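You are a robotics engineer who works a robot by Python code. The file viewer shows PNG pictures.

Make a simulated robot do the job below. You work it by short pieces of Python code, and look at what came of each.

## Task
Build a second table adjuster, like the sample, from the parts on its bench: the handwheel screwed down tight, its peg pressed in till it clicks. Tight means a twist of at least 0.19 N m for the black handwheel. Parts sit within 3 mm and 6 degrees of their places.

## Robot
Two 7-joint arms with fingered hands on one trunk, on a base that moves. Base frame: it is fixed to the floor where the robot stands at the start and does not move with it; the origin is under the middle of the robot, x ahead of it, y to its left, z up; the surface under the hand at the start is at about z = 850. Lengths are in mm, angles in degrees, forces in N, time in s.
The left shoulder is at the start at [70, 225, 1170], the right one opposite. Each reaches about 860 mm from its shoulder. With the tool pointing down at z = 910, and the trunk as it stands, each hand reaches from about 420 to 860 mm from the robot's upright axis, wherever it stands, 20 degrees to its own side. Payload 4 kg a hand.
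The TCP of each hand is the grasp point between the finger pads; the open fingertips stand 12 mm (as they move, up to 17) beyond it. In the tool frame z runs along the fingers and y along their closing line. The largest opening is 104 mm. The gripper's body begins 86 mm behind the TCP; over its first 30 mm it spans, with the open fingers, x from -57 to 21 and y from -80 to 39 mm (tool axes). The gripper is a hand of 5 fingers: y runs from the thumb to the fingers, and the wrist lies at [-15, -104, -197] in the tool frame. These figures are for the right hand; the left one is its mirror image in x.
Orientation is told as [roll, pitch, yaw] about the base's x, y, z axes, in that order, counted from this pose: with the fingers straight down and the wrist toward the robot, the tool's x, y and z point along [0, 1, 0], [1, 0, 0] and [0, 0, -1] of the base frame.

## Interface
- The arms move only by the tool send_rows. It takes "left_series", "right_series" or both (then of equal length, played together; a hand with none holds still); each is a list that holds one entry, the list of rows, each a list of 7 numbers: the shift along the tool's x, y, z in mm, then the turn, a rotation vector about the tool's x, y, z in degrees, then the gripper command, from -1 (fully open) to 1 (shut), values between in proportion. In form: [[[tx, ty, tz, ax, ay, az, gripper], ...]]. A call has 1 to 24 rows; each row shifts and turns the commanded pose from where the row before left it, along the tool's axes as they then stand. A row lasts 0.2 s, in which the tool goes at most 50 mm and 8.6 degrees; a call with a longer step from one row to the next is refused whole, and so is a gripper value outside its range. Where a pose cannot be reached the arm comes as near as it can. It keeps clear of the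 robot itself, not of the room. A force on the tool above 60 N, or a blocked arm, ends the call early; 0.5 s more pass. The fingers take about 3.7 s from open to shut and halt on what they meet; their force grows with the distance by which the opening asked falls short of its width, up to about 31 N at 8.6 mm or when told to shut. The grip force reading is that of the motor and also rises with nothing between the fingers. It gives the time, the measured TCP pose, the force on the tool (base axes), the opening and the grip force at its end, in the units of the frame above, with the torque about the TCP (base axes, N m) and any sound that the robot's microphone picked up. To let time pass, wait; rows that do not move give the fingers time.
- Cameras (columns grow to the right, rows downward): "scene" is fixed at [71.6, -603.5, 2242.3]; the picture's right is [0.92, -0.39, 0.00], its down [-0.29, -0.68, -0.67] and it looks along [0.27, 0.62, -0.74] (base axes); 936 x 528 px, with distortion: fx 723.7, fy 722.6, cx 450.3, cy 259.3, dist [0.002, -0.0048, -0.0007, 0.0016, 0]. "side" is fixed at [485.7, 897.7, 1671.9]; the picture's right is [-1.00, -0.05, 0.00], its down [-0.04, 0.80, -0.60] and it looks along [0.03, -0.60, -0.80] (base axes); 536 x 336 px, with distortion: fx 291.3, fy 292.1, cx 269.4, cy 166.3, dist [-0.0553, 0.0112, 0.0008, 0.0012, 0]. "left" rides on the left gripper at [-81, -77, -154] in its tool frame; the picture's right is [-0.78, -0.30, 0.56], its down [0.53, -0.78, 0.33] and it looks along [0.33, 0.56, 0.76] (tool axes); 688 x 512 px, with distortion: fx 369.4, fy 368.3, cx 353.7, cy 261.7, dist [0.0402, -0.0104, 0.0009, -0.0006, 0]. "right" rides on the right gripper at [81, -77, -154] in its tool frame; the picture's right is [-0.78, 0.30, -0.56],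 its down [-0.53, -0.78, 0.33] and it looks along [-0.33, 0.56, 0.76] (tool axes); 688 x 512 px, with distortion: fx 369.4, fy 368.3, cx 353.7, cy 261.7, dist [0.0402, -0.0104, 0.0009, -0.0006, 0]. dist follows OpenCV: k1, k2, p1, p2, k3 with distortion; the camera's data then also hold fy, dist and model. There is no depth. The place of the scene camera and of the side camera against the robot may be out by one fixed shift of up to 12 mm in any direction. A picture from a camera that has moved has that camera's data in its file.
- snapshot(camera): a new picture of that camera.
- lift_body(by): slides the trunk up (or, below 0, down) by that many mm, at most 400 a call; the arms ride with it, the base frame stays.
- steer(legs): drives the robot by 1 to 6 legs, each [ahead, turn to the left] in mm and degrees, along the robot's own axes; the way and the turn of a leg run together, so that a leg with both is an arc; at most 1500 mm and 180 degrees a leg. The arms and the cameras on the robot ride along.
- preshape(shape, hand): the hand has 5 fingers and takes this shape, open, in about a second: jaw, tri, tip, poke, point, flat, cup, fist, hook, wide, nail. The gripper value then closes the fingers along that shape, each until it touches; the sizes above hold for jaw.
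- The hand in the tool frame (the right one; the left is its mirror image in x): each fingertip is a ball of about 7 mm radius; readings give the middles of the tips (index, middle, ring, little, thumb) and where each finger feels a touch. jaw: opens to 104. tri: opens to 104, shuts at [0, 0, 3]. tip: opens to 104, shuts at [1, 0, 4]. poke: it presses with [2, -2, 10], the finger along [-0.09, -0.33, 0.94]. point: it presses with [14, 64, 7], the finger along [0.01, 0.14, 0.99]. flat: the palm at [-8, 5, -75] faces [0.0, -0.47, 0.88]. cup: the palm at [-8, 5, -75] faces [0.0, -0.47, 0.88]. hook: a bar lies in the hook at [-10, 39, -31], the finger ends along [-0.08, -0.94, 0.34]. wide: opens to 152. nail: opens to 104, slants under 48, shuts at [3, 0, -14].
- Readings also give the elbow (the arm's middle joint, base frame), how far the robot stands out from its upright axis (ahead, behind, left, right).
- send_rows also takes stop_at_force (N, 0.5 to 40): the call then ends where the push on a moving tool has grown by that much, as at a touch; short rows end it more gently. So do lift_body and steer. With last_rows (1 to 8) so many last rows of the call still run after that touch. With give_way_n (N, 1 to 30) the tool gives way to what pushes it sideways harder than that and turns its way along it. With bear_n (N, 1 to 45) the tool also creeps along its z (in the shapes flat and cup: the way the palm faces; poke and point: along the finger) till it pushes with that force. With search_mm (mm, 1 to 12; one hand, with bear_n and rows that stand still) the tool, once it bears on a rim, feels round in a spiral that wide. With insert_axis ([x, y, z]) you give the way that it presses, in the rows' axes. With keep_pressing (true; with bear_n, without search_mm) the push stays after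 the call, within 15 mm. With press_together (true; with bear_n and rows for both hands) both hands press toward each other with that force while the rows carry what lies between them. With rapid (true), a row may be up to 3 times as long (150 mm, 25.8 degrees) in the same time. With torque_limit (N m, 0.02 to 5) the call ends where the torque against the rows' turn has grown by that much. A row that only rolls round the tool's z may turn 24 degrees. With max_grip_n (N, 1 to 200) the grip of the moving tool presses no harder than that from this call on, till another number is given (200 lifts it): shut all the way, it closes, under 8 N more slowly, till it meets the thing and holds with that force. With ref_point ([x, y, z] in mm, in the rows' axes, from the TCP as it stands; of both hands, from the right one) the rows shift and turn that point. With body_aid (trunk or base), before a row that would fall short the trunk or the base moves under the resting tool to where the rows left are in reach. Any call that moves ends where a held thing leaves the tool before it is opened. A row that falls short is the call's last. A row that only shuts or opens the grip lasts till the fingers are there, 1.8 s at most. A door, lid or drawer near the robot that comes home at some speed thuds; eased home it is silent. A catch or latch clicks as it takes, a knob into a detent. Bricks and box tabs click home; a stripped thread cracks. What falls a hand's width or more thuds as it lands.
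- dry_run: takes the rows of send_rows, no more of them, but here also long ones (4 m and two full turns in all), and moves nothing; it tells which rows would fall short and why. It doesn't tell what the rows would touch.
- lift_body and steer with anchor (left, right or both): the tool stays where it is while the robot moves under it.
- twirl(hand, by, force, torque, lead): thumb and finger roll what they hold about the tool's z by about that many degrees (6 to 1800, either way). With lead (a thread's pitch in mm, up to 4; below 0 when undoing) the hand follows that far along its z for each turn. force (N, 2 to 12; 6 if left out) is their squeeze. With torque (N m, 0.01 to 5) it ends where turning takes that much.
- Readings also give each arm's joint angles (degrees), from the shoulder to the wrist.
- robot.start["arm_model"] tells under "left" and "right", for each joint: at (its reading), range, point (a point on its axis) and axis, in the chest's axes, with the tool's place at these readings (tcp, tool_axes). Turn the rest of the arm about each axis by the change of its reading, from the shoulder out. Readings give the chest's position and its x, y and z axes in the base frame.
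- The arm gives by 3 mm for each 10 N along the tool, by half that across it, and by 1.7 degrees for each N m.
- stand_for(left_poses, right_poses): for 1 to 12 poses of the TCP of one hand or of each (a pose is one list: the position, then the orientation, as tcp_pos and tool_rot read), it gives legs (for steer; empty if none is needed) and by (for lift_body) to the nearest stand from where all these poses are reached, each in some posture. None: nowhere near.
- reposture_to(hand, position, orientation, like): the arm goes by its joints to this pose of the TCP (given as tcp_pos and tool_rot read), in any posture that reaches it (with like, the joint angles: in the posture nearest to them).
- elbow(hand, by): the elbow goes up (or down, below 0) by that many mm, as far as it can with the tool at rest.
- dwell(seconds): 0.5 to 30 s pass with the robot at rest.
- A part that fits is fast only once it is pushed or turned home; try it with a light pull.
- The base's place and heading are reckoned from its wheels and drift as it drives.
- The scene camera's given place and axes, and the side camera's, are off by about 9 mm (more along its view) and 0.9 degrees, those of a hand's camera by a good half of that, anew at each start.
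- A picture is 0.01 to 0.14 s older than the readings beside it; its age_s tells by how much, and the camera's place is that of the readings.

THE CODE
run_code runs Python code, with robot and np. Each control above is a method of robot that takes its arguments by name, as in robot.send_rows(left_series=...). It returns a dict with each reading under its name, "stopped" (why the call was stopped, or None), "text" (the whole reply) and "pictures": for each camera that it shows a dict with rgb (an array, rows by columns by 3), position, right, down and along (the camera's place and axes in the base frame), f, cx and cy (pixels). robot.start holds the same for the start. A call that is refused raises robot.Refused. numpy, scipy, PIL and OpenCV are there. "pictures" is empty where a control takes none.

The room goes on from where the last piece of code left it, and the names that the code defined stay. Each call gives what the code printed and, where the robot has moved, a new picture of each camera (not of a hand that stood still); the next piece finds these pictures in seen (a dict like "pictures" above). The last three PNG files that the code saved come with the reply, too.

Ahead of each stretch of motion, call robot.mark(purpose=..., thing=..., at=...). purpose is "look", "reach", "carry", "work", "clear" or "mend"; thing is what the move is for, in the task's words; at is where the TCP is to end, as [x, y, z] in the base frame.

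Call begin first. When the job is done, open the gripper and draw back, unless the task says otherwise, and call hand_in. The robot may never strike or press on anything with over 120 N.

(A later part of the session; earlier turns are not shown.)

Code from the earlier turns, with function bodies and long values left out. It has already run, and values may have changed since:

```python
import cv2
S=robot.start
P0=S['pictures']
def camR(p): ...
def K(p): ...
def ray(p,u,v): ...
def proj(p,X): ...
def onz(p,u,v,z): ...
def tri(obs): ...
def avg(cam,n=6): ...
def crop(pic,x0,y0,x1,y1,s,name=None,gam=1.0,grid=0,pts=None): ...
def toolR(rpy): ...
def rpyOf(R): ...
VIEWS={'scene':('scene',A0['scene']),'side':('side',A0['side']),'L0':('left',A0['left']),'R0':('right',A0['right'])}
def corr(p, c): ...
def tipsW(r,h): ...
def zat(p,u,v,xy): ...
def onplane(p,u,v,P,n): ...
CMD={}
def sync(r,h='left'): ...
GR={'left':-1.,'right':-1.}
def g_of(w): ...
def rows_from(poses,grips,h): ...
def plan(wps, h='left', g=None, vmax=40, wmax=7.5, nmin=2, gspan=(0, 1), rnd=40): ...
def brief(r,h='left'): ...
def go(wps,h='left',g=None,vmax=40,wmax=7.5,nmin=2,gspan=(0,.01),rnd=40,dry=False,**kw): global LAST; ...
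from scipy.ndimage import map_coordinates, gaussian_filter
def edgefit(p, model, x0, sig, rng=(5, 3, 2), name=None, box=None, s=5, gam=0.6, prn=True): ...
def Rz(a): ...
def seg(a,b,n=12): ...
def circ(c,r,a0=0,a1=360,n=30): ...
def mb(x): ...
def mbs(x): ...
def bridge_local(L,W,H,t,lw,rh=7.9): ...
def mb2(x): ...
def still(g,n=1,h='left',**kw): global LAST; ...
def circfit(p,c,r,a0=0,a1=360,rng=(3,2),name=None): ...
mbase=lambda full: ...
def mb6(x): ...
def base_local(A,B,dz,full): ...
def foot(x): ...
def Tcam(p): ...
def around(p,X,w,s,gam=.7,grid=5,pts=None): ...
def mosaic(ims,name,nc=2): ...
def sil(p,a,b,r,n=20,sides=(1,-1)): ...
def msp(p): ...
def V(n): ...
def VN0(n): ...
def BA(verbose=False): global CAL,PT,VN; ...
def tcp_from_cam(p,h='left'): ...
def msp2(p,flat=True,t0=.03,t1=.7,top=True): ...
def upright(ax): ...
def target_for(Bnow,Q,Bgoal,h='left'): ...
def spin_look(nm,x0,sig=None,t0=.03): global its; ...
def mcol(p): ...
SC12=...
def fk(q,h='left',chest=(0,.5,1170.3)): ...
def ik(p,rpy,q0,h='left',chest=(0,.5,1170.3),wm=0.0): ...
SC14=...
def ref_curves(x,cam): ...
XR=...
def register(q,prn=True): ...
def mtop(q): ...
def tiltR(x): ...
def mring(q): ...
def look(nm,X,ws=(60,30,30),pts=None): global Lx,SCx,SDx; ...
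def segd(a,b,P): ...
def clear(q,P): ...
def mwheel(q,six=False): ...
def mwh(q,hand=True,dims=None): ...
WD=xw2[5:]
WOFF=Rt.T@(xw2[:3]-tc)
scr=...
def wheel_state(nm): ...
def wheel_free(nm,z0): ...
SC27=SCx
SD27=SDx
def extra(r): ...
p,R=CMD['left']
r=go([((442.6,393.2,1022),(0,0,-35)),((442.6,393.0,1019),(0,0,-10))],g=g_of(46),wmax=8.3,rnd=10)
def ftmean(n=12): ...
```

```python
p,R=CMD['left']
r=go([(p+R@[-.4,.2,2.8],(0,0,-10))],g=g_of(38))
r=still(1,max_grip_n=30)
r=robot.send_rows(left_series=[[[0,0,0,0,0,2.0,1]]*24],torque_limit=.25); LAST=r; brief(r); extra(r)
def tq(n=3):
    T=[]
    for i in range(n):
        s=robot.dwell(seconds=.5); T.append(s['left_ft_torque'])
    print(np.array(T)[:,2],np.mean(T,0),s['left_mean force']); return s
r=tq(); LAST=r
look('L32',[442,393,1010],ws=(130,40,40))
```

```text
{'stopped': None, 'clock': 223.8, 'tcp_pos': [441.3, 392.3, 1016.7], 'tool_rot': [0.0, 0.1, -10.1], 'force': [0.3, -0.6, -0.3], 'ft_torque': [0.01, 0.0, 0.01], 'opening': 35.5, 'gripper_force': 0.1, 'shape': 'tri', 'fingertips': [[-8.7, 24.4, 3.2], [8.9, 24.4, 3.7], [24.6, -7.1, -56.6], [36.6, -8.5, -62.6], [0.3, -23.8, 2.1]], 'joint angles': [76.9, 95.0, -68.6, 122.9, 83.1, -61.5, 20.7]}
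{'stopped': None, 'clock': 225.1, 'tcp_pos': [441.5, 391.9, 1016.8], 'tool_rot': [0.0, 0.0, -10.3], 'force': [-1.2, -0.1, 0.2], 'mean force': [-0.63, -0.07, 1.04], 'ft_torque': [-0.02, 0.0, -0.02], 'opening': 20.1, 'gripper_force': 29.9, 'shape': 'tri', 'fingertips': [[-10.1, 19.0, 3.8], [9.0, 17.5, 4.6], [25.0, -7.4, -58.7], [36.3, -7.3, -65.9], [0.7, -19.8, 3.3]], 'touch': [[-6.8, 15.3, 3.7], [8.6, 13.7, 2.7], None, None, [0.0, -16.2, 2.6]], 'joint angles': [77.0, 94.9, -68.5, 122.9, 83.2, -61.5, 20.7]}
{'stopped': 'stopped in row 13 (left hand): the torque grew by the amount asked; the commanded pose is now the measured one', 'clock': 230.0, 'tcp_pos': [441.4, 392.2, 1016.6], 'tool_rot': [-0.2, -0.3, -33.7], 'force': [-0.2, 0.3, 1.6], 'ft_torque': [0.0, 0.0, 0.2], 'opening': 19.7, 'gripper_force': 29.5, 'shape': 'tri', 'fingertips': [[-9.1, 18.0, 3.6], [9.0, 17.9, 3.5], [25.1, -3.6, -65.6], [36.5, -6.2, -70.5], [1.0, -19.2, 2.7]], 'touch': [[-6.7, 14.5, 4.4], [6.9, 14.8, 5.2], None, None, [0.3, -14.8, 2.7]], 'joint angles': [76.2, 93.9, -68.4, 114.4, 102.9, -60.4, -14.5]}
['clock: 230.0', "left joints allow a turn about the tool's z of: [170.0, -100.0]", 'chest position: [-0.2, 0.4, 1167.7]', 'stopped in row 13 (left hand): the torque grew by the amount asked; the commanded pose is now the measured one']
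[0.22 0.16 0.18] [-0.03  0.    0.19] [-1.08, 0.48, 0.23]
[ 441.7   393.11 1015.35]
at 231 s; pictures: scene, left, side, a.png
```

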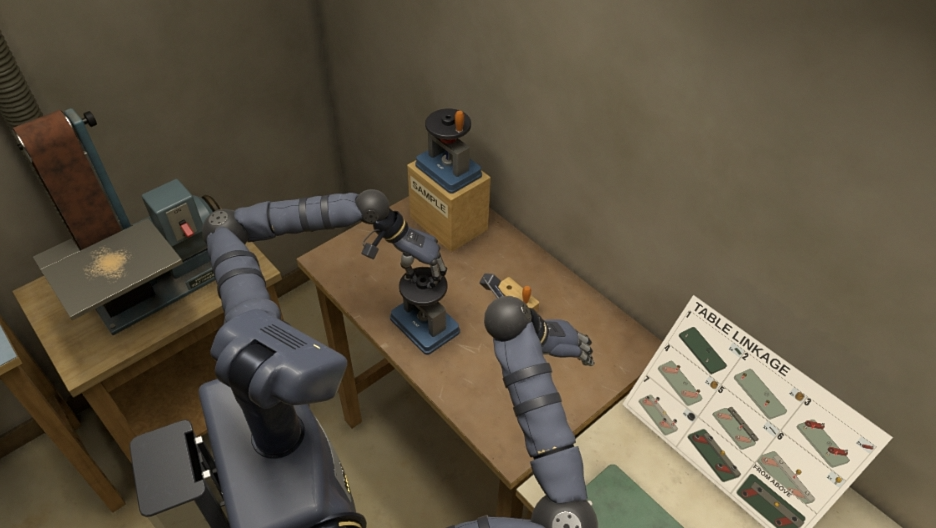

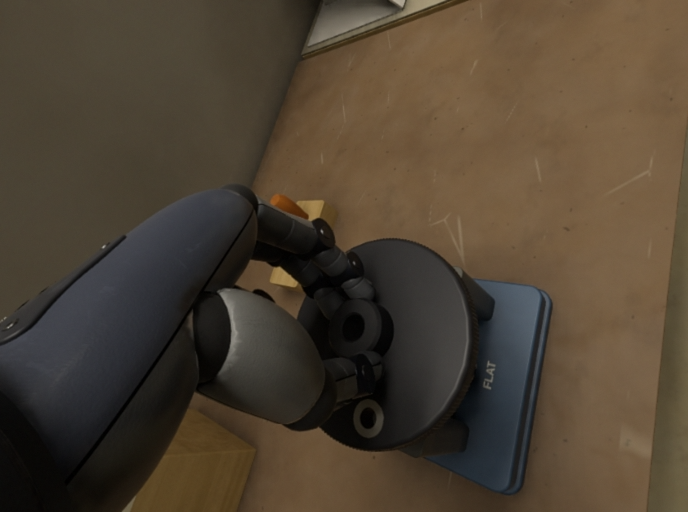

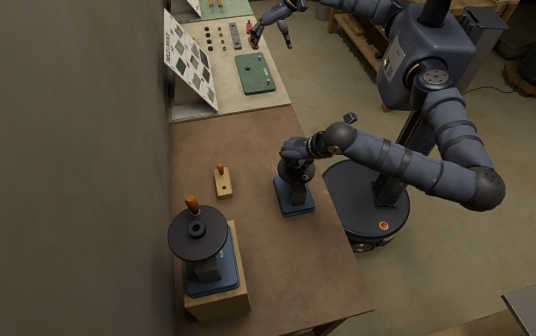

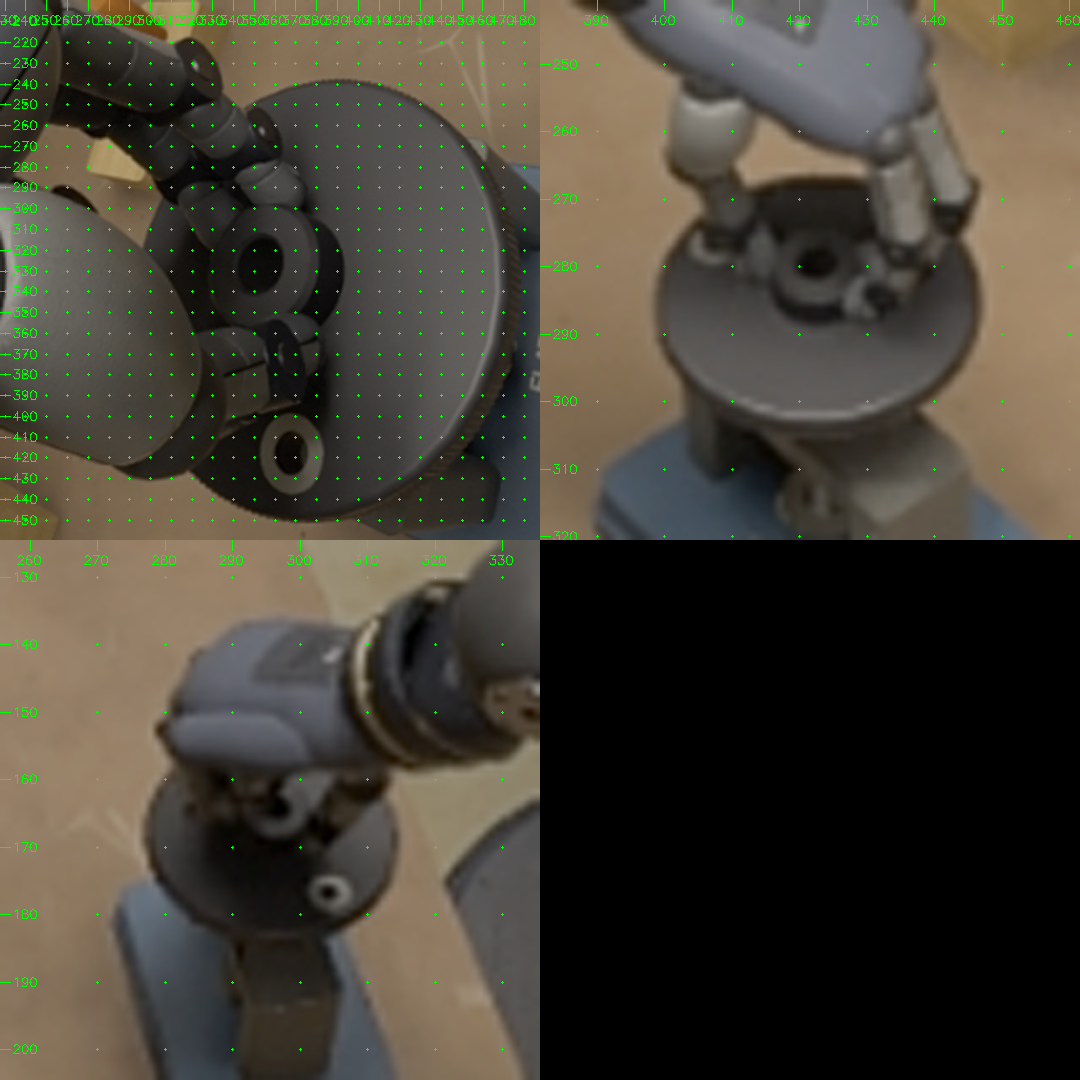

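```python
r=robot.send_rows(left_series=[[[0,0,0,0,0,1.0,1]]*6],torque_limit=.14); LAST=r; brief(r); extra(r)
r=tq(); LAST=r
look('L33',[442,393,1010],ws=(130,40,40))
```

```text
{'stopped': None, 'clock': 233.3, 'tcp_pos': [441.6, 392.4, 1016.6], 'tool_rot': [-0.1, -0.2, -39.6], 'force': [1.4, 1.9, 0.7], 'ft_torque': [0.06, -0.01, 0.25], 'opening': 19.7, 'gripper_force': 29.3, 'shape': 'tri', 'fingertips': [[-9.1, 18.0, 3.6], [9.0, 17.9, 3.5], [25.1, -3.6, -65.6], [36.5, -6.2, -70.5], [-0.3, -19.4, 3.1]], 'touch': [[-6.3, 15.0, 4.8], [6.4, 14.0, 5.1], None, None, [0.3, -15.6, 2.8]], 'joint angles': [76.1, 92.9, -68.3, 112.0, 107.3, -62.1, -22.7]}
['clock: 233.3', "left joints allow a turn about the tool's z of: [160.0, -180.0]", 'chest position: [-0.6, 1.6, 1167.1]']
[0.15 0.16 0.14] [0.03 0.   0.15] [1.0, 1.78, 1.16]
[ 441.68  391.74 1013.6 ]
at 235 s; pictures: scene, left, side, a.png
```

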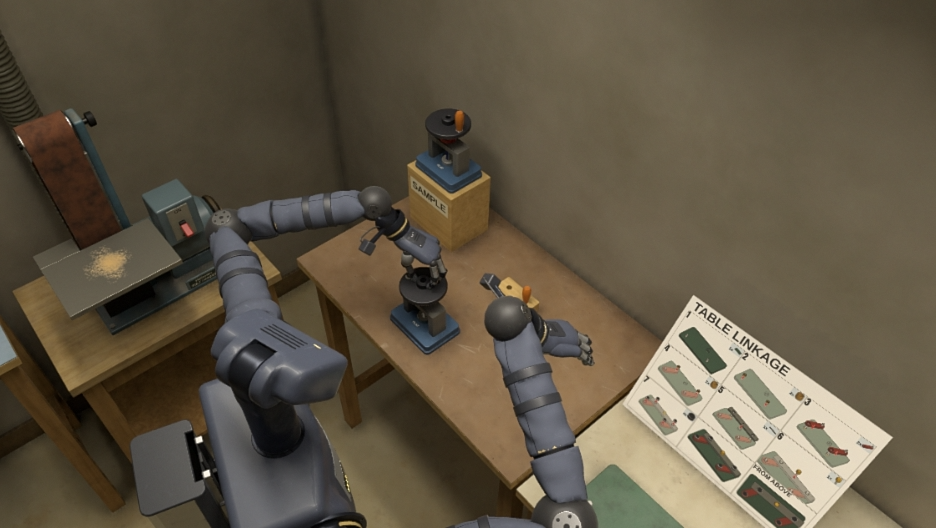

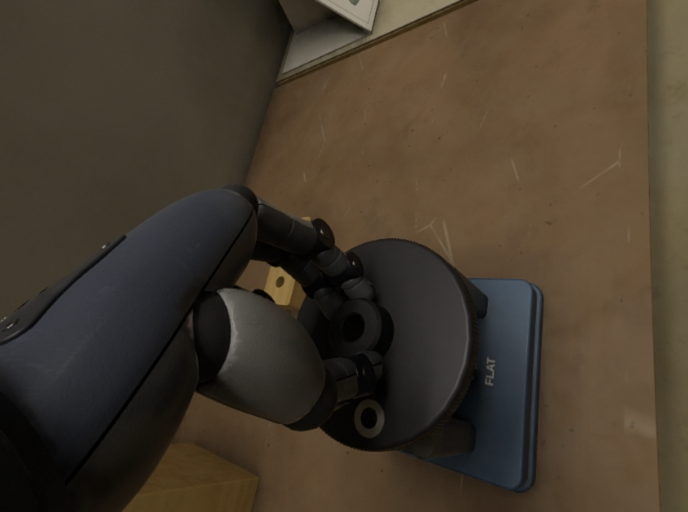

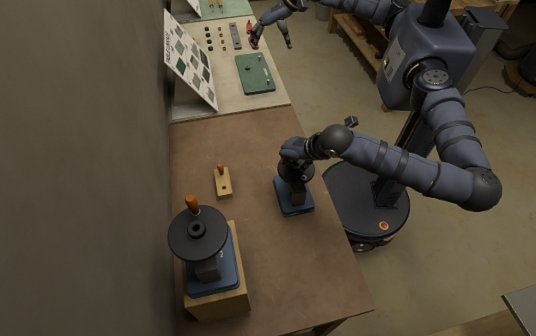

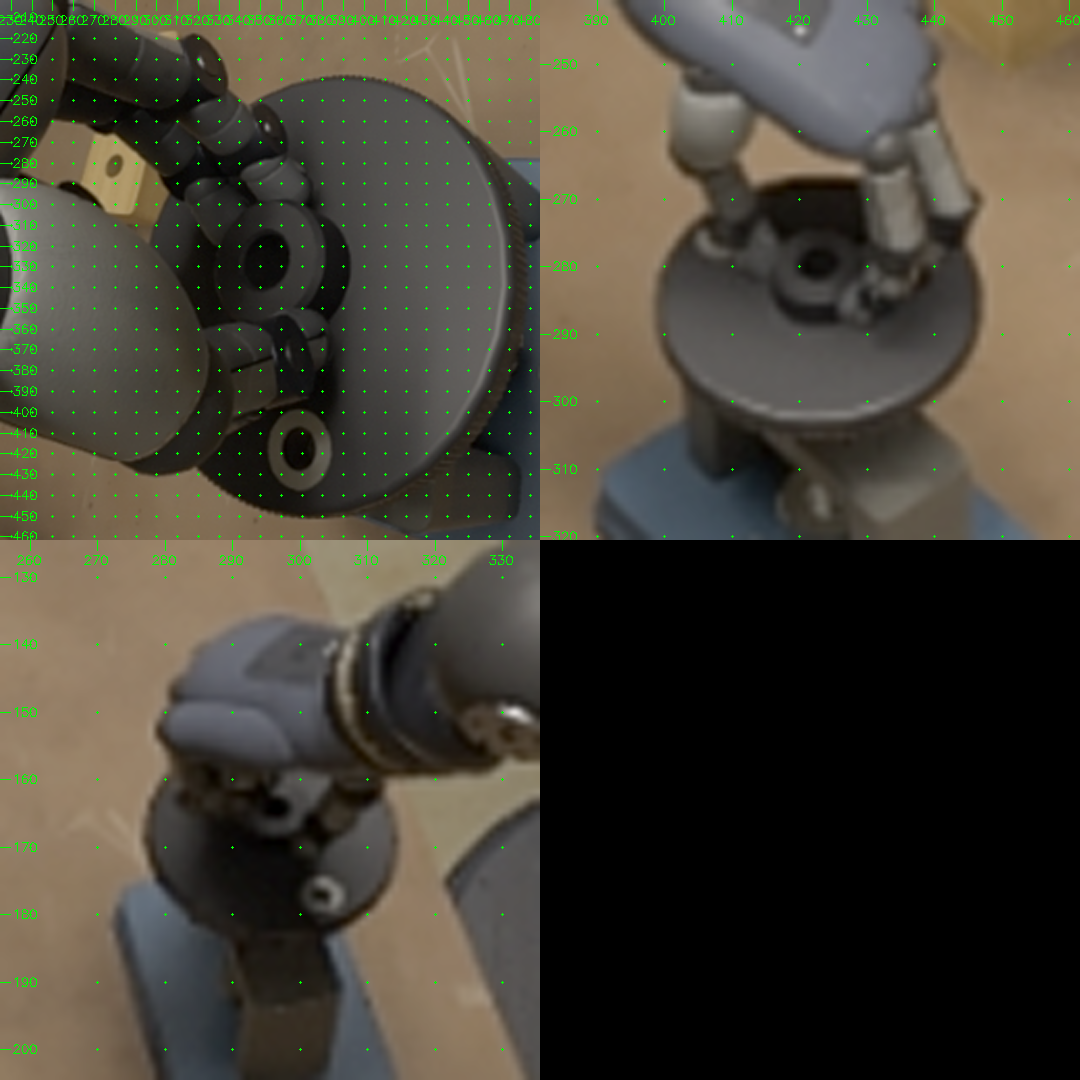

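```python
x=edgefit([(q,lambda x:ref_curves(np.r_[x,XR[3:]],0)[:3]) for q in(SCx,SDx)],None,XR[:3],[2,2,3],rng=(2,1.5))
x=edgefit([(q,lambda x:ref_curves(np.r_[x,XR[3:]],0)[:3]) for q in(SC27,SD27)],None,XR[:3],[2,2,3],rng=(2,1.5))
p=V('L0'); s=PT['shub']; az=np.degrees(np.arctan2(*(p['position']-s)[[1,0]]))
def msamp(kind):
    q={'L0':V('L0'),'sc':V('scene'),'sd':V('side')}[kind]; az=np.degrees(np.arctan2(*(q['position']-s)[[1,0]]))
    def m(x):
        cx,cy,zt,a,hd,hb,hh,rw=x; L,W=57.5,20.7; c=np.array([cx,cy,zt]); T=lambda k:k@Rz(a).T+c
        if kind=='L0':
            return [T(seg((-W+4,-L,0),(W-4,-L,0))),T(seg((W,-L+5,0),(W,-25,0))),T(seg((-W,-L+5,0),(-W,-15,0))),T(seg((-W+10,L,0),(W-4,L,0))),
                    circ(c+[0,0,hb],rw,az-80,az+80,40),circ(c+[0,0,hd],rw,az+100,az+125,8),circ(c+[0,0,hd],rw,az-150,az-100,12),circ(c+[0,0,hd+1.5],15.4,az-70,az+70,14),circ(c+[0,0,hh],14.7,az+110,az+250,14)]+sil(q,c+[0,0,hb+2],c+[0,0,hd-2],rw,5)
        if kind=='sc':
            return [T(seg((-W+4,-L,0),(W-4,-L,0))),T(seg((-W,-L+5,0),(-W,-15,0))),T(seg((-W+4,-L,-73),(W-4,-L,-73))),circ(c+[0,0,hb],rw,az-80,az+80,40),circ(c+[0,0,hd],rw,az+100,az+260,40)]
        return [circ(c+[0,0,hb],rw,az-80,az+80,40),circ(c+[0,0,hd],rw,az+100,az+260,40)]
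    return q,m
xsamp=edgefit([msamp(k) for k in('L0','sc','sd')],None,[s[0],s[1],s[2]-65,16.5,49,38,65,54.5],[3,3,3,2,3,3,3,2],rng=(3,2,1.5),name='a.png',gam=.45)
edgefit([msamp('sc')],None,xsamp,[1e-3]*8,rng=(1,),name='b.png',gam=.5)
def mours(q):
    az=np.degrees(np.arctan2(*(q['position']-[441,392,0])[[1,0]]))
    def m(x):
        c=x[:3]; hd,hb,hh,rw=xsamp[4:]
        return [circ(c+[0,0,hb],rw,az-80,az+80,40),circ(c+[0,0,hd],rw,az+100,az+115,4),circ(c+[0,0,hd],rw,az-115,az-100,4)]+([circ(c+[0,0,hd],rw,az+165,az+200,12)] if q is scr else [])
    return q,m
scr=dict(SCx); scr['position']=SCx['position']-[-.39,-.53,.21]; sdr=dict(SDx); sdr['position']=SDx['position']-[-.75,.12,.2]
xo=edgefit([mours(scr),mours(sdr)],None,[441.4,392.6,948],[2,2,3],rng=(2,1.5),name='c.png',gam=.5); print('bridge top',XR[6])
```

```text
fit [440.76 392.39  16.61] med res px 0.12
fit [440.61 392.61  16.52] med res px 0.1
fit [ 635.44  689.57 1137.11   16.59   51.67   42.17   66.65   54.79] med res px 0.22
fit [ 635.44  689.57 1137.11   16.59   51.67   42.17   66.65   54.79] med res px 0.2
fit [441.95 391.31 947.8 ] med res px 0.18
bridge top 947.3060031225192
at 235 s; pictures: a.png, b.png, c.png
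```

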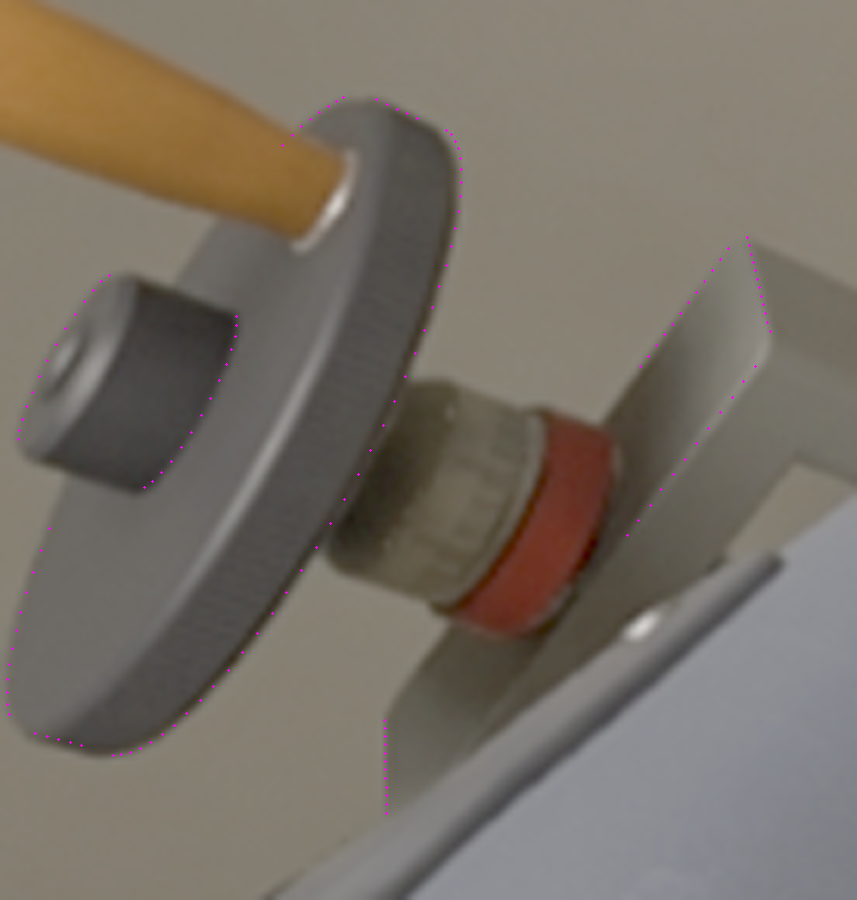

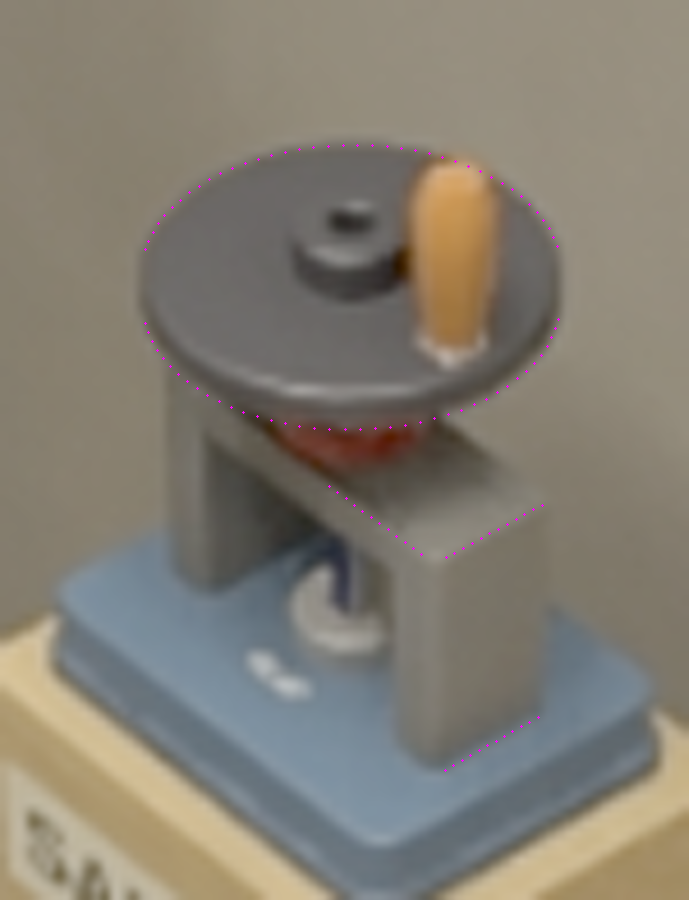

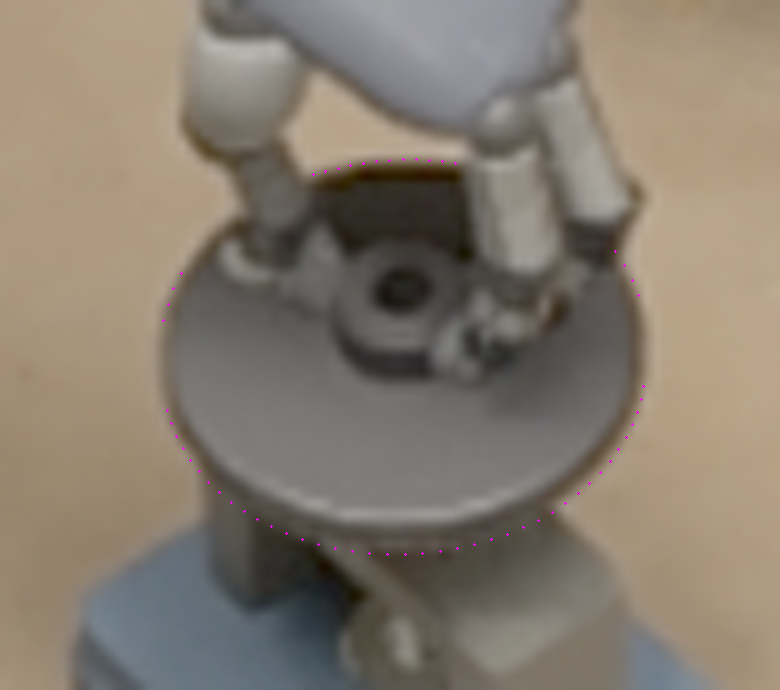

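```python
r=robot.send_rows(left_series=[[[0,0,0,0,0,1.5,1]]*14],torque_limit=.19); LAST=r; brief(r); extra(r)
r=tq(); LAST=r
look('L34',[442,393,1010],ws=(130,40,40))
```

```text
{'stopped': None, 'clock': 238.7, 'tcp_pos': [441.9, 393.5, 1016.3], 'tool_rot': [0.0, -0.2, -60.5], 'force': [-0.2, 2.5, 1.4], 'ft_torque': [0.01, 0.02, 0.27], 'opening': 19.7, 'gripper_force': 29.9, 'shape': 'tri', 'fingertips': [[-9.1, 18.0, 3.6], [9.0, 17.9, 3.5], [25.1, -3.6, -65.6], [36.5, -6.2, -70.5], [-0.8, -20.7, 3.2]], 'touch': [[-7.2, 14.2, 4.1], [5.6, 13.5, 4.8], None, None, [-0.8, -15.8, 3.0]], 'joint angles': [75.7, 87.7, -67.1, 103.1, 118.1, -72.3, -47.4]}
['clock: 238.7', "left joints allow a turn about the tool's z of: [140.0, -200.0]", 'chest position: [-0.5, 1.5, 1167.1]']
[0.18 0.17 0.14] [ 0.01 -0.    0.16] [0.59, 2.31, 1.11]
[ 442.05  392.75 1014.62]
at 240 s; pictures: scene, left, side, a.png
```

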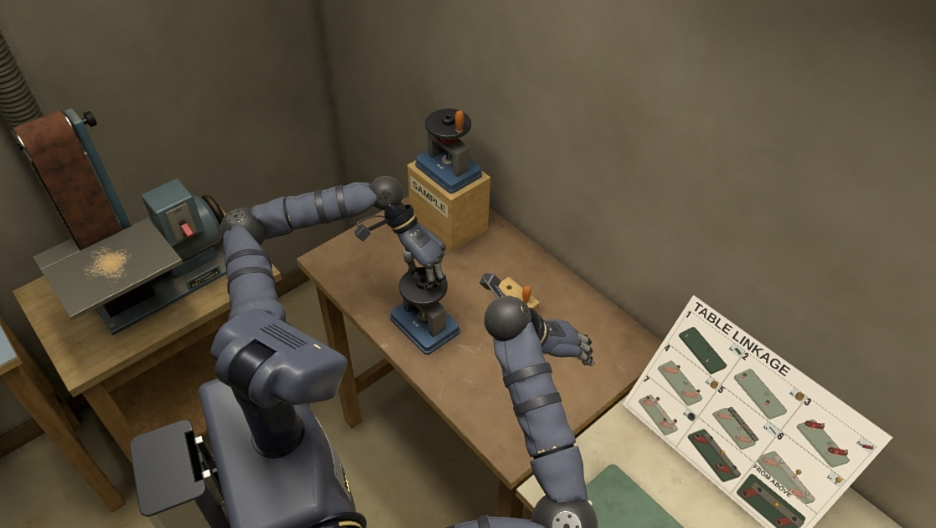

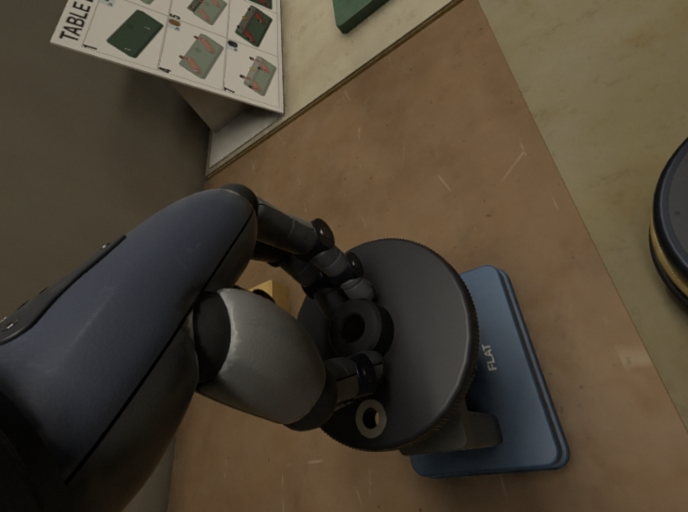

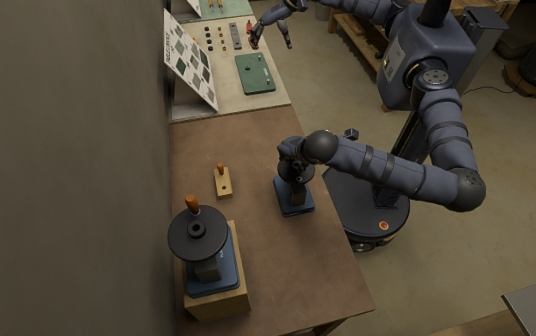

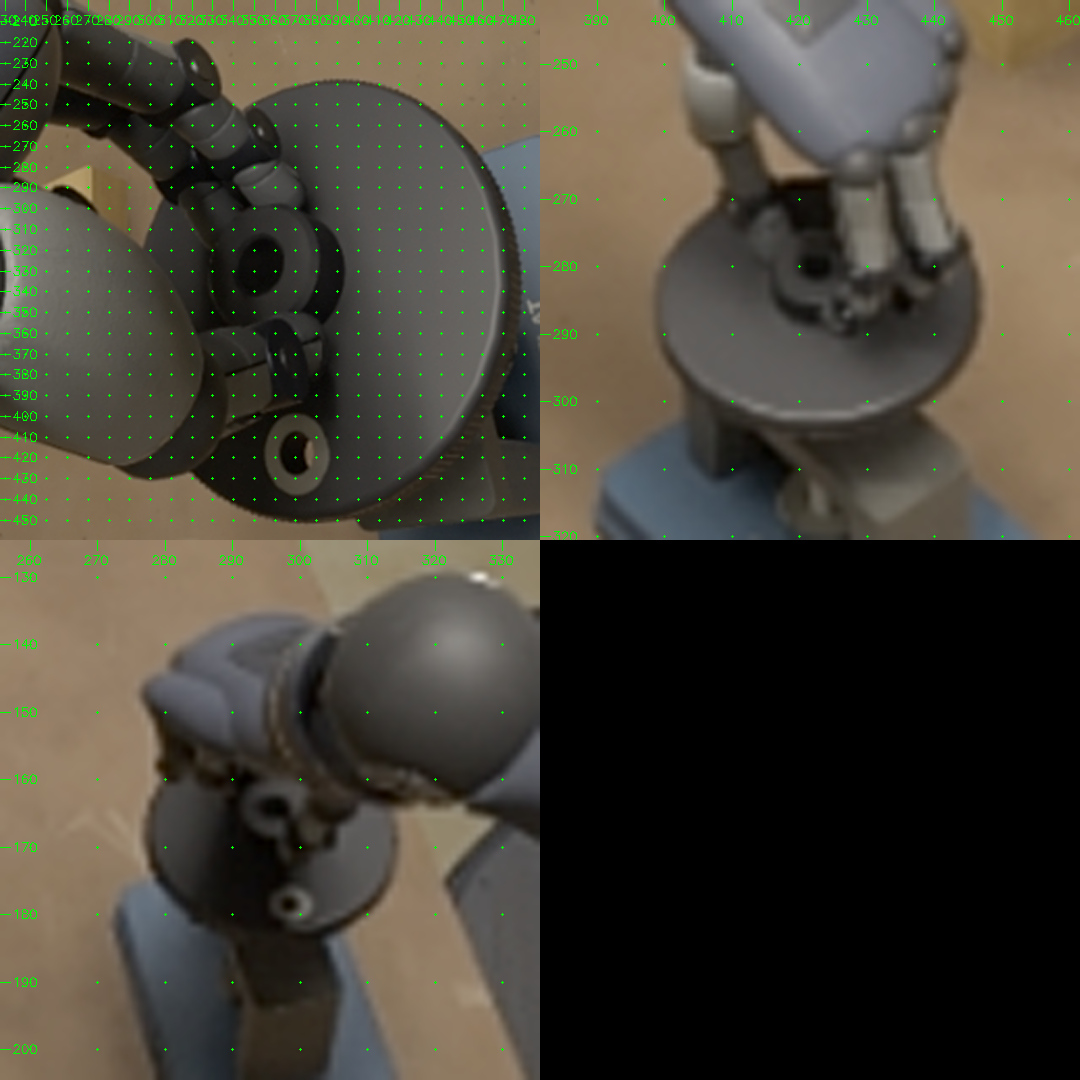

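```python
SCn=corr(avg('scene',10),CAL['scene'])
ims=[]
for q in (corr(SC12,CAL['scene']),corr(SC14,CAL['scene']),SC27,SCn):
    a=q['rgb'][304:324,413:433].astype(float)
    b=(a[...,2]+2)/(a[...,:2].mean(-1)+2)
    print(np.round(b[7:13,6:14].mean(0),2))
    ims.append(cv2.resize(np.clip((a/np.percentile(a,97))**.8*255,0,255).astype(np.uint8),None,fx=14,fy=14,interpolation=cv2.INTER_CUBIC))
    ims.append(cv2.resize(np.repeat(np.clip((b-.7)*300,0,255).astype(np.uint8)[...,None],3,2),None,fx=14,fy=14,interpolation=cv2.INTER_CUBIC))
mosaic(ims,'a.png',4)
x=edgefit([(q,lambda x:ref_curves(np.r_[x,XR[3:]],0)[:3]) for q in(SCx,SDx)],None,XR[:3],[2,2,3],rng=(2,1.5))
```

```text
[0.82 0.83 0.84 0.86 0.86 0.86 0.82 0.82]
[0.82 0.82 0.88 0.94 0.91 0.87 0.83 0.82]
[0.73 0.74 0.74 0.77 0.83 0.8  0.78 0.79]
[0.72 0.7  0.67 0.79 0.79 0.77 0.73 0.75]
fit [440.74 392.46  16.52] med res px 0.1
at 240 s; pictures: a.png
```

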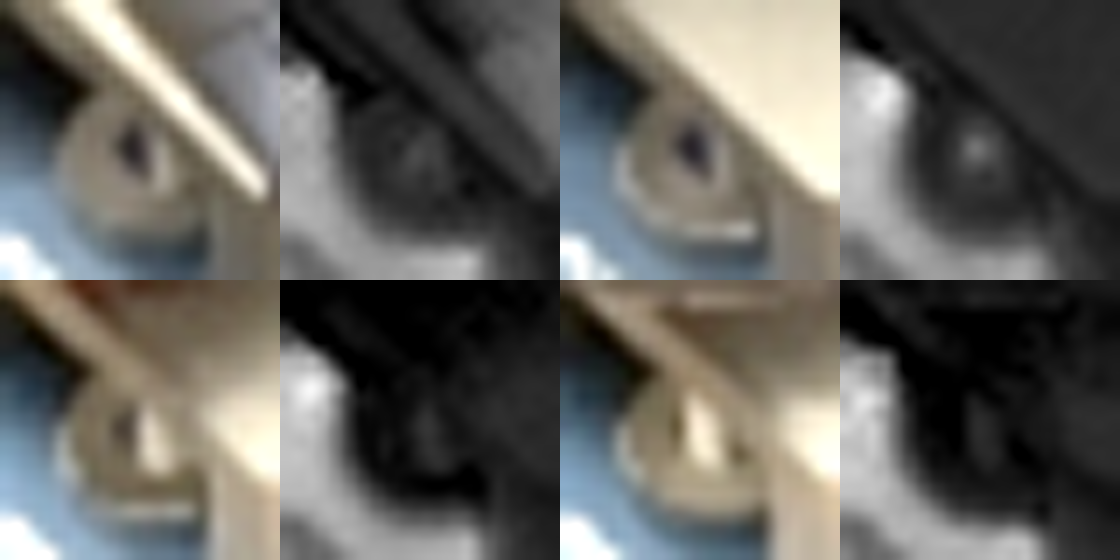

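```python
print(r['text'])
def cam_at(h,p,rpy):
    s=1 if h=='left' else -1; q=dict(P0[h]); Rc=camR(q)@toolR(S[h+'_tool_rot']); R=toolR(rpy)
    q['right'],q['down'],q['along']=Rc@R.T; q['position']=np.array(p)+R@np.array([-81*s,-77,-154.]); return q
sync(r,'right')
for P,yaw in [((346,242,975),50),((340,230,990),60),((350,215,1000),65)]:
    q=cam_at('right',P,(0,0,yaw)); d=q['position']-[441,392,887]
    print(q['position'],proj(q,[[441,392,887],[441,392,1015],[441,432,1060]]).round(0).tolist(),np.degrees(np.arctan2(d[1],d[0]))%360,np.linalg.norm(d))
    qq,e=ik(np.array(P),(0,0,yaw),np.array(r['right_joint angles']),'right'); print(qq.round(0),e,fk(qq,'right')[2][3])
    go([(P,(0,0,yaw))],h='right',dry=True)
def hole_az(nm,u,v,z=1001):
    p=V(nm); return onz(p,u,v,z)
for nm,uv in [('L30',(434,292)),('L31',(360,422)),('L32',(368.3,418)),('L33',(369.5,418.3)),('L34',(371,418.5))]:
    h=hole_az(nm,*uv)-[441.5,392.6,0]; print(nm,np.degrees(np.arctan2(h[1],h[0])).round(1),np.hypot(*h[:2]).round(1))
```

```text
clock: 240.2
left_tcp_pos: [441.6, 393.3, 1016.3]
left_tool_rot: [0.0, -0.2, -60.8]
left_force: [-0.1, 2.0, 0.5]
left_mean force: [0.59, 2.31, 1.11]
left_ft_torque: [0.0, -0.01, 0.14]
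left_opening: 19.7
left_gripper_force: 30.6
left_shape: tri
left_fingertips: [[-9.1, 18.0, 3.6], [9.0, 17.9, 3.5], [25.1, -3.6, -65.6], [36.5, -6.2, -70.5], [0.4, -20.0, 3.0]]
left_touch: [[-7.4, 13.9, 3.9], [5.9, 14.5, 5.1], -, -, [-0.2, -15.8, 3.1]]
left_joint angles: [75.7, 87.6, -67.1, 103.1, 118.2, -72.4, -47.6]
left_elbow: [101.9, 554.8, 1166.9]
right_tcp_pos: [536.2, 7.3, 1157.2]
right_tool_rot: [0.0, 0.1, 0.0]
right_force: [0.3, -0.3, 0.3]
right_mean force: [0.36, -0.01, 0.09]
right_ft_torque: [0.0, 0.01, 0.0]
right_opening: 103.6
right_gripper_force: 0.0
right_shape: jaw
right_fingertips: [[6.2, 57.4, 3.2], [-11.1, 59.1, 3.8], [-27.7, 59.3, -0.1], [-42.6, 56.4, -19.5], [-0.1, -59.7, 2.3]]
right_joint angles: [99.4, 14.3, -67.4, 95.2, -116.3, 105.9, -108.2]
right_elbow: [390.1, -288.4, 1226.5]
trunk travel left (down, up): [-662.0, 278.0]
robot x, y, heading: [-6.4, 0.4, -0.1]
stands out: [612.0, 270.0, 614.0, 357.0]
chest position: [-0.7, 1.5, 1167.1]
chest axes: [[1.0, 0.0, -0.0001], [0.0, 1.0, -0.0005], [0.0001, 0.0005, 1.0]]
[ 234.46  235.08 1129.  ] [[336.0, 171.0], [437.0, 70.0], [472.0, -44.0]] 217.2253373420228 354.75103161228526
[  83.  -11.  -85.  101. -128.   80. -117.] 8.038547071140972e-05 [ 387.23 -140.11 1132.61]
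11 every row is in reach
right fingertips at the last pose, as now bent (base frame): [[379.0, 289.0, 973.0], [392.0, 279.0, 972.0], [405.0, 268.0, 976.0], [415.0, 257.0, 995.0], [308.0, 196.0, 974.0]]
[ 231.35  203.82 1144.  ] [[357.0, 188.0], [454.0, 104.0], [493.0, 12.0]] 221.9117336035138 381.3325444154159
[  83.   -8.  -82.  104. -123.   77. -128.] 8.954552773187445e-05 [ 391.93 -159.94 1133.16]
11 every row is in reach
right fingertips at the last pose, as now bent (base frame): [[364.0, 282.0, 988.0], [379.0, 274.0, 987.0], [394.0, 266.0, 991.0], [405.0, 257.0, 1010.0], [310.0, 178.0, 989.0]]
[ 244.05  179.45 1154.  ] [[355.0, 188.0], [447.0, 108.0], [486.0, 23.0]] 227.18176000928366 394.02835347017947
[  83.   -4.  -80.  105. -120.   75. -136.] 0.00010746271985576455 [ 395.11 -180.   1131.38]
11 every row is in reach
right fingertips at the last pose, as now bent (base frame): [[369.0, 269.0, 998.0], [385.0, 263.0, 997.0], [400.0, 256.0, 1001.0], [413.0, 247.0, 1020.0], [325.0, 160.0, 999.0]]
L30 136.2 41.0
L31 138.2 42.9
L32 124.5 41.0
L33 122.0 40.1
L34 100.0 41.1
at 240 s; pictures: scene, side
```

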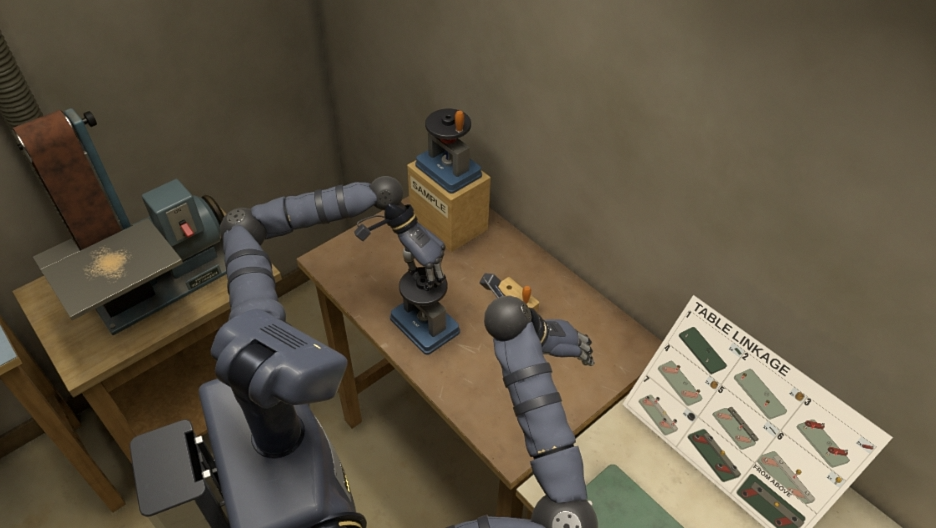

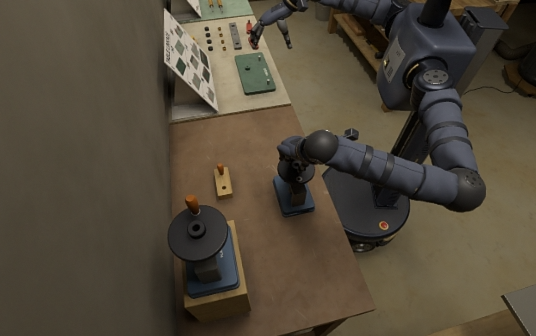

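```python
robot.mark(purpose='look',thing="spindle's flat in the base",at=[346,242,975])
r=go([((346,242,975),(0,0,42))],h='right',vmax=36); brief(r)
def rlook(name='a.png',n=6):
    global Rx
    Rx=corr(avg('right',n),CAL['right']); 
    mosaic([around(Rx,[441,392,897],30,10,gam=.5,grid=10),around(Rx,[441,392,965],75,4,gam=.5,grid=0)],name)
rlook()
```

```text
{'stopped': None, 'clock': 243.7, 'tcp_pos': [347.5, 241.5, 976.0], 'tool_rot': [-0.1, 0.0, 41.8], 'force': [1.0, 0.0, -0.7], 'ft_torque': [0.01, 0.02, -0.05], 'opening': 103.6, 'gripper_force': 0.0, 'shape': 'jaw', 'fingertips': [[6.2, 57.4, 3.2], [-11.1, 59.1, 3.8], [-27.7, 59.3, -0.1], [-42.6, 56.4, -19.5], [-0.1, -59.7, 2.3]], 'joint angles': [93.5, -13.0, -91.4, 101.1, -123.1, 77.2, -102.7]}
{'stopped': None, 'clock': 243.7, 'tcp_pos': [441.8, 394.1, 1016.2], 'tool_rot': [0.0, -0.3, -60.8], 'force': [-0.1, 1.1, 1.4], 'ft_torque': [0.0, 0.03, 0.12], 'opening': 19.5, 'gripper_force': 29.9, 'shape': 'tri', 'fingertips': [[-9.1, 18.0, 3.6], [9.0, 17.9, 3.5], [25.1, -3.6, -65.6], [36.5, -6.2, -70.5], [1.5, -20.3, 3.1]], 'touch': [[-6.5, 13.3, 3.2], [5.1, 14.2, 5.6], None, None, [0.4, -14.3, 2.9]], 'joint angles': [75.6, 87.7, -67.3, 103.1, 118.3, -72.2, -47.8]}
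at 244 s; pictures: scene, right, side, a.png
```

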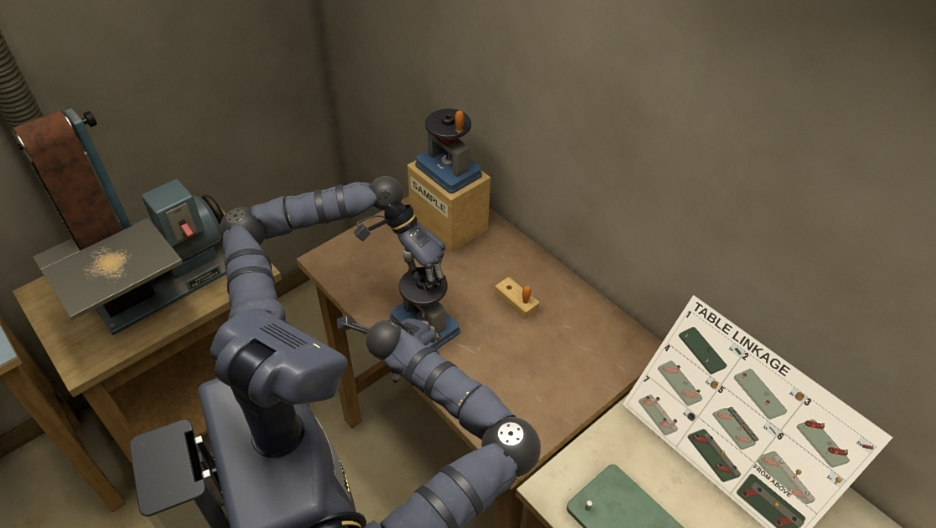

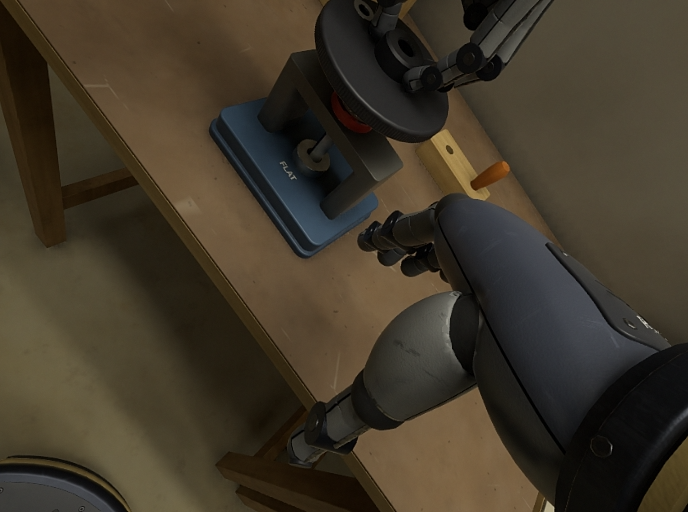

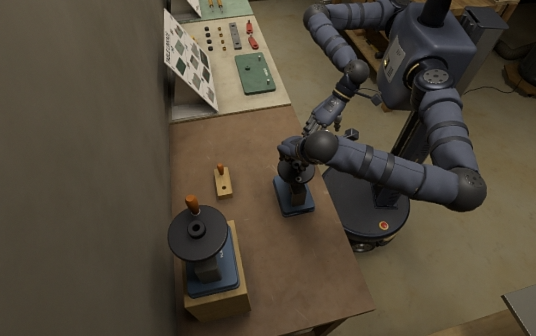

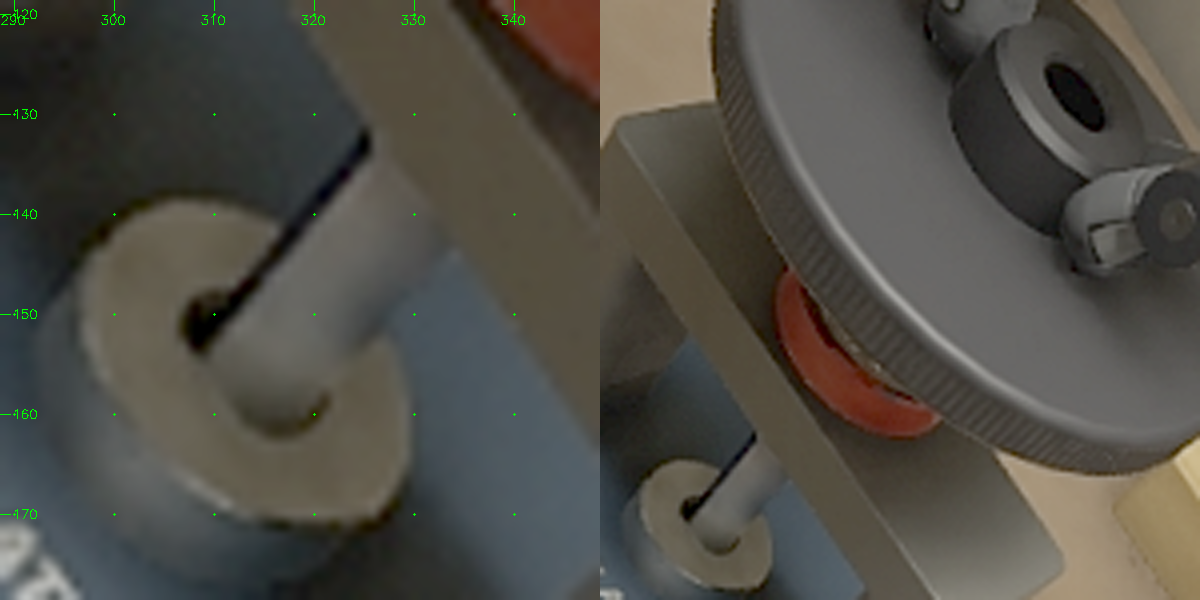

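```python
def flat_angle(q,ph0,name='b.png'):
    c=edgefit(q,lambda x:[circ((x[0],x[1],886.5),16.9,100,330,40)],[*onz(q,313.3,154.7,886.5)[:2]],[3,3],rng=(2.5,1.5),prn=False)
    az=np.degrees(np.arctan2(*(q['position'][:2]-c)[::-1]))%360
    s=np.array([-np.sin(np.radians(az)),np.cos(np.radians(az)),0]); ts=np.arange(-10,10.01,.1)
    im=q['rgb'].astype(float); prof=0
    for z in np.arange(905,918,1.):
        u=proj(q,np.r_[c,z]+ts[:,None]*s); prof=prof+np.stack([map_coordinates(im[...,k],[u[:,1],u[:,0]],order=3) for k in range(3)],1)/13
    def m(x):
        P=lambda z:np.r_[c,z]+x[0]*s; e=lambda a:6.19*np.array([np.cos(np.radians(a)),np.sin(np.radians(a)),0])
        return [seg(P(905)+6.19*s,P(915)+6.19*s),seg(P(892)+e(x[1]+35.4),P(915)+e(x[1]+35.4)),seg(P(892)+e(x[1]-35.4),P(912)+e(x[1]-35.4))]
    x=edgefit(q,m,[0,ph0],[1,20],rng=(2,1.5),name=name,gam=.5)
    print('cam az',round(az,1)); print(np.c_[ts,prof][::8].round(0).astype(int).T)
    return x[1]
ph=flat_angle(Rx,142)
```

```text
fit [  0.32 137.06] med res px 0.0
cam az 214.3
[[-10  -9  -8  -8  -7  -6  -5  -4  -4  -3  -2  -1   0   0   1   2   3   4   4   5   6   7   8   8   9  10]
 [ 11  11  11  11  12  12   4   6  32  42  39  39  38  37  35  32  30  27  25  23  22  24  24  24  23  24]
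 [ 14  14  13  13  14  13   5   6  30  39  36  36  35  34  32  30  28  26  24  23  23  26  27  27  27  27]
 [ 13  14  13  14  14  14   6   5  27  34  30  30  29  29  28  27  25  23  22  21  22  26  27  27  27  28]]
at 244 s; pictures: b.png
```

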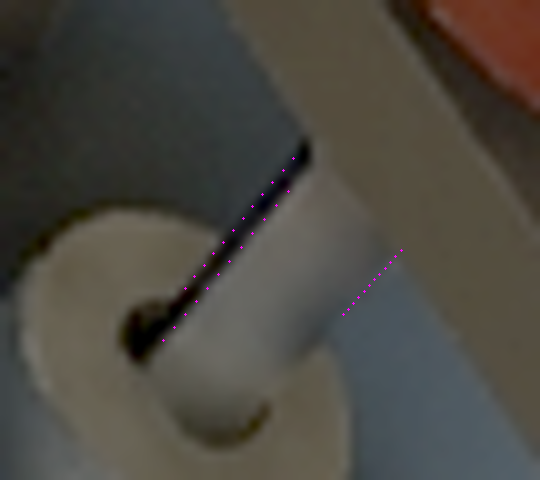

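```python
robot.mark(purpose='mend',thing="spindle's flat back toward FLAT",at=[441.8,393.5,1016.2])
r=robot.send_rows(left_series=[[[0,0,0,0,0,-2.0,1]]*10],torque_limit=.45); LAST=r; brief(r); extra(r)
rlook(); ph=flat_angle(Rx,152)
Lx=avg('left',3); VIEWS['L35']=('left',Lx)
def hole_fit(nm,u,v,z=1001):
    p=V(nm); c=onz(p,u,v,z); x=edgefit(p,lambda x:[circ((x[0],x[1],z),x[2],n=40)],[c[0],c[1],9],[3,3,1],rng=(4,2),prn=False)
    tc,Rt=tcp_from_cam(VIEWS[nm][1]); xh=edgefit(p,mwh(p,True,WD),[*(tc+Rt@WOFF),0,0],[2,2,.8,3,3],rng=(3,2,1.5),prn=False)
    h=x[:2]-xh[:2]; print('hole az',np.degrees(np.arctan2(h[1],h[0])).round(1),np.hypot(*h).round(1),x,xh)
hole_fit('L34',371,418.5); hole_fit('L35',366,418.5)
```

```text
{'stopped': None, 'clock': 246.1, 'tcp_pos': [441.4, 392.3, 1016.4], 'tool_rot': [-0.2, -0.5, -41.5], 'force': [-2.2, -0.8, 0.6], 'ft_torque': [-0.03, 0.04, -0.25], 'opening': 20.0, 'gripper_force': 29.8, 'shape': 'tri', 'fingertips': [[-8.7, 17.2, 2.9], [7.5, 17.7, 3.7], [25.1, -3.6, -65.6], [36.5, -6.2, -70.5], [4.6, -19.5, 3.0]], 'touch': [[-5.6, 13.2, 3.2], [7.3, 14.0, 2.6], None, None, [2.6, -16.1, 2.6]], 'joint angles': [74.3, 92.6, -66.8, 111.3, 108.7, -62.4, -25.3]}
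['clock: 246.1', "left joints allow a turn about the tool's z of: [160.0, -180.0]", 'chest position: [0.5, 0.8, 1168.1]']
fit [  0.11 141.06] med res px 0.1
cam az 214.4
[[-10  -9  -8  -8  -7  -6  -5  -4  -4  -3  -2  -1   0   0   1   2   3   4   4   5   6   7   8   8   9  10]
 [ 13  13  12  12  13  12   7   7  25  39  37  37  36  35  33  31  29  26  25  24  24  25  24  24  24  24]
 [ 16  16  15  15  16  13   7   7  23  36  34  34  33  32  31  30  28  26  24  24  25  27  27  27  26  27]
 [ 16  16  16  16  17  16  10   9  23  32  28  28  28  27  27  26  25  23  23  23  25  27  28  28  27  28]]
hole az 99.7 40.9 [434.97 432.8    8.59] [ 441.85  392.52 1014.71    0.37   -0.52]
hole az 113.7 40.6 [425.38 430.19   9.25] [ 441.7   392.98 1014.71    0.39   -0.23]
at 246 s; pictures: scene, left, side, a.png, b.png
```

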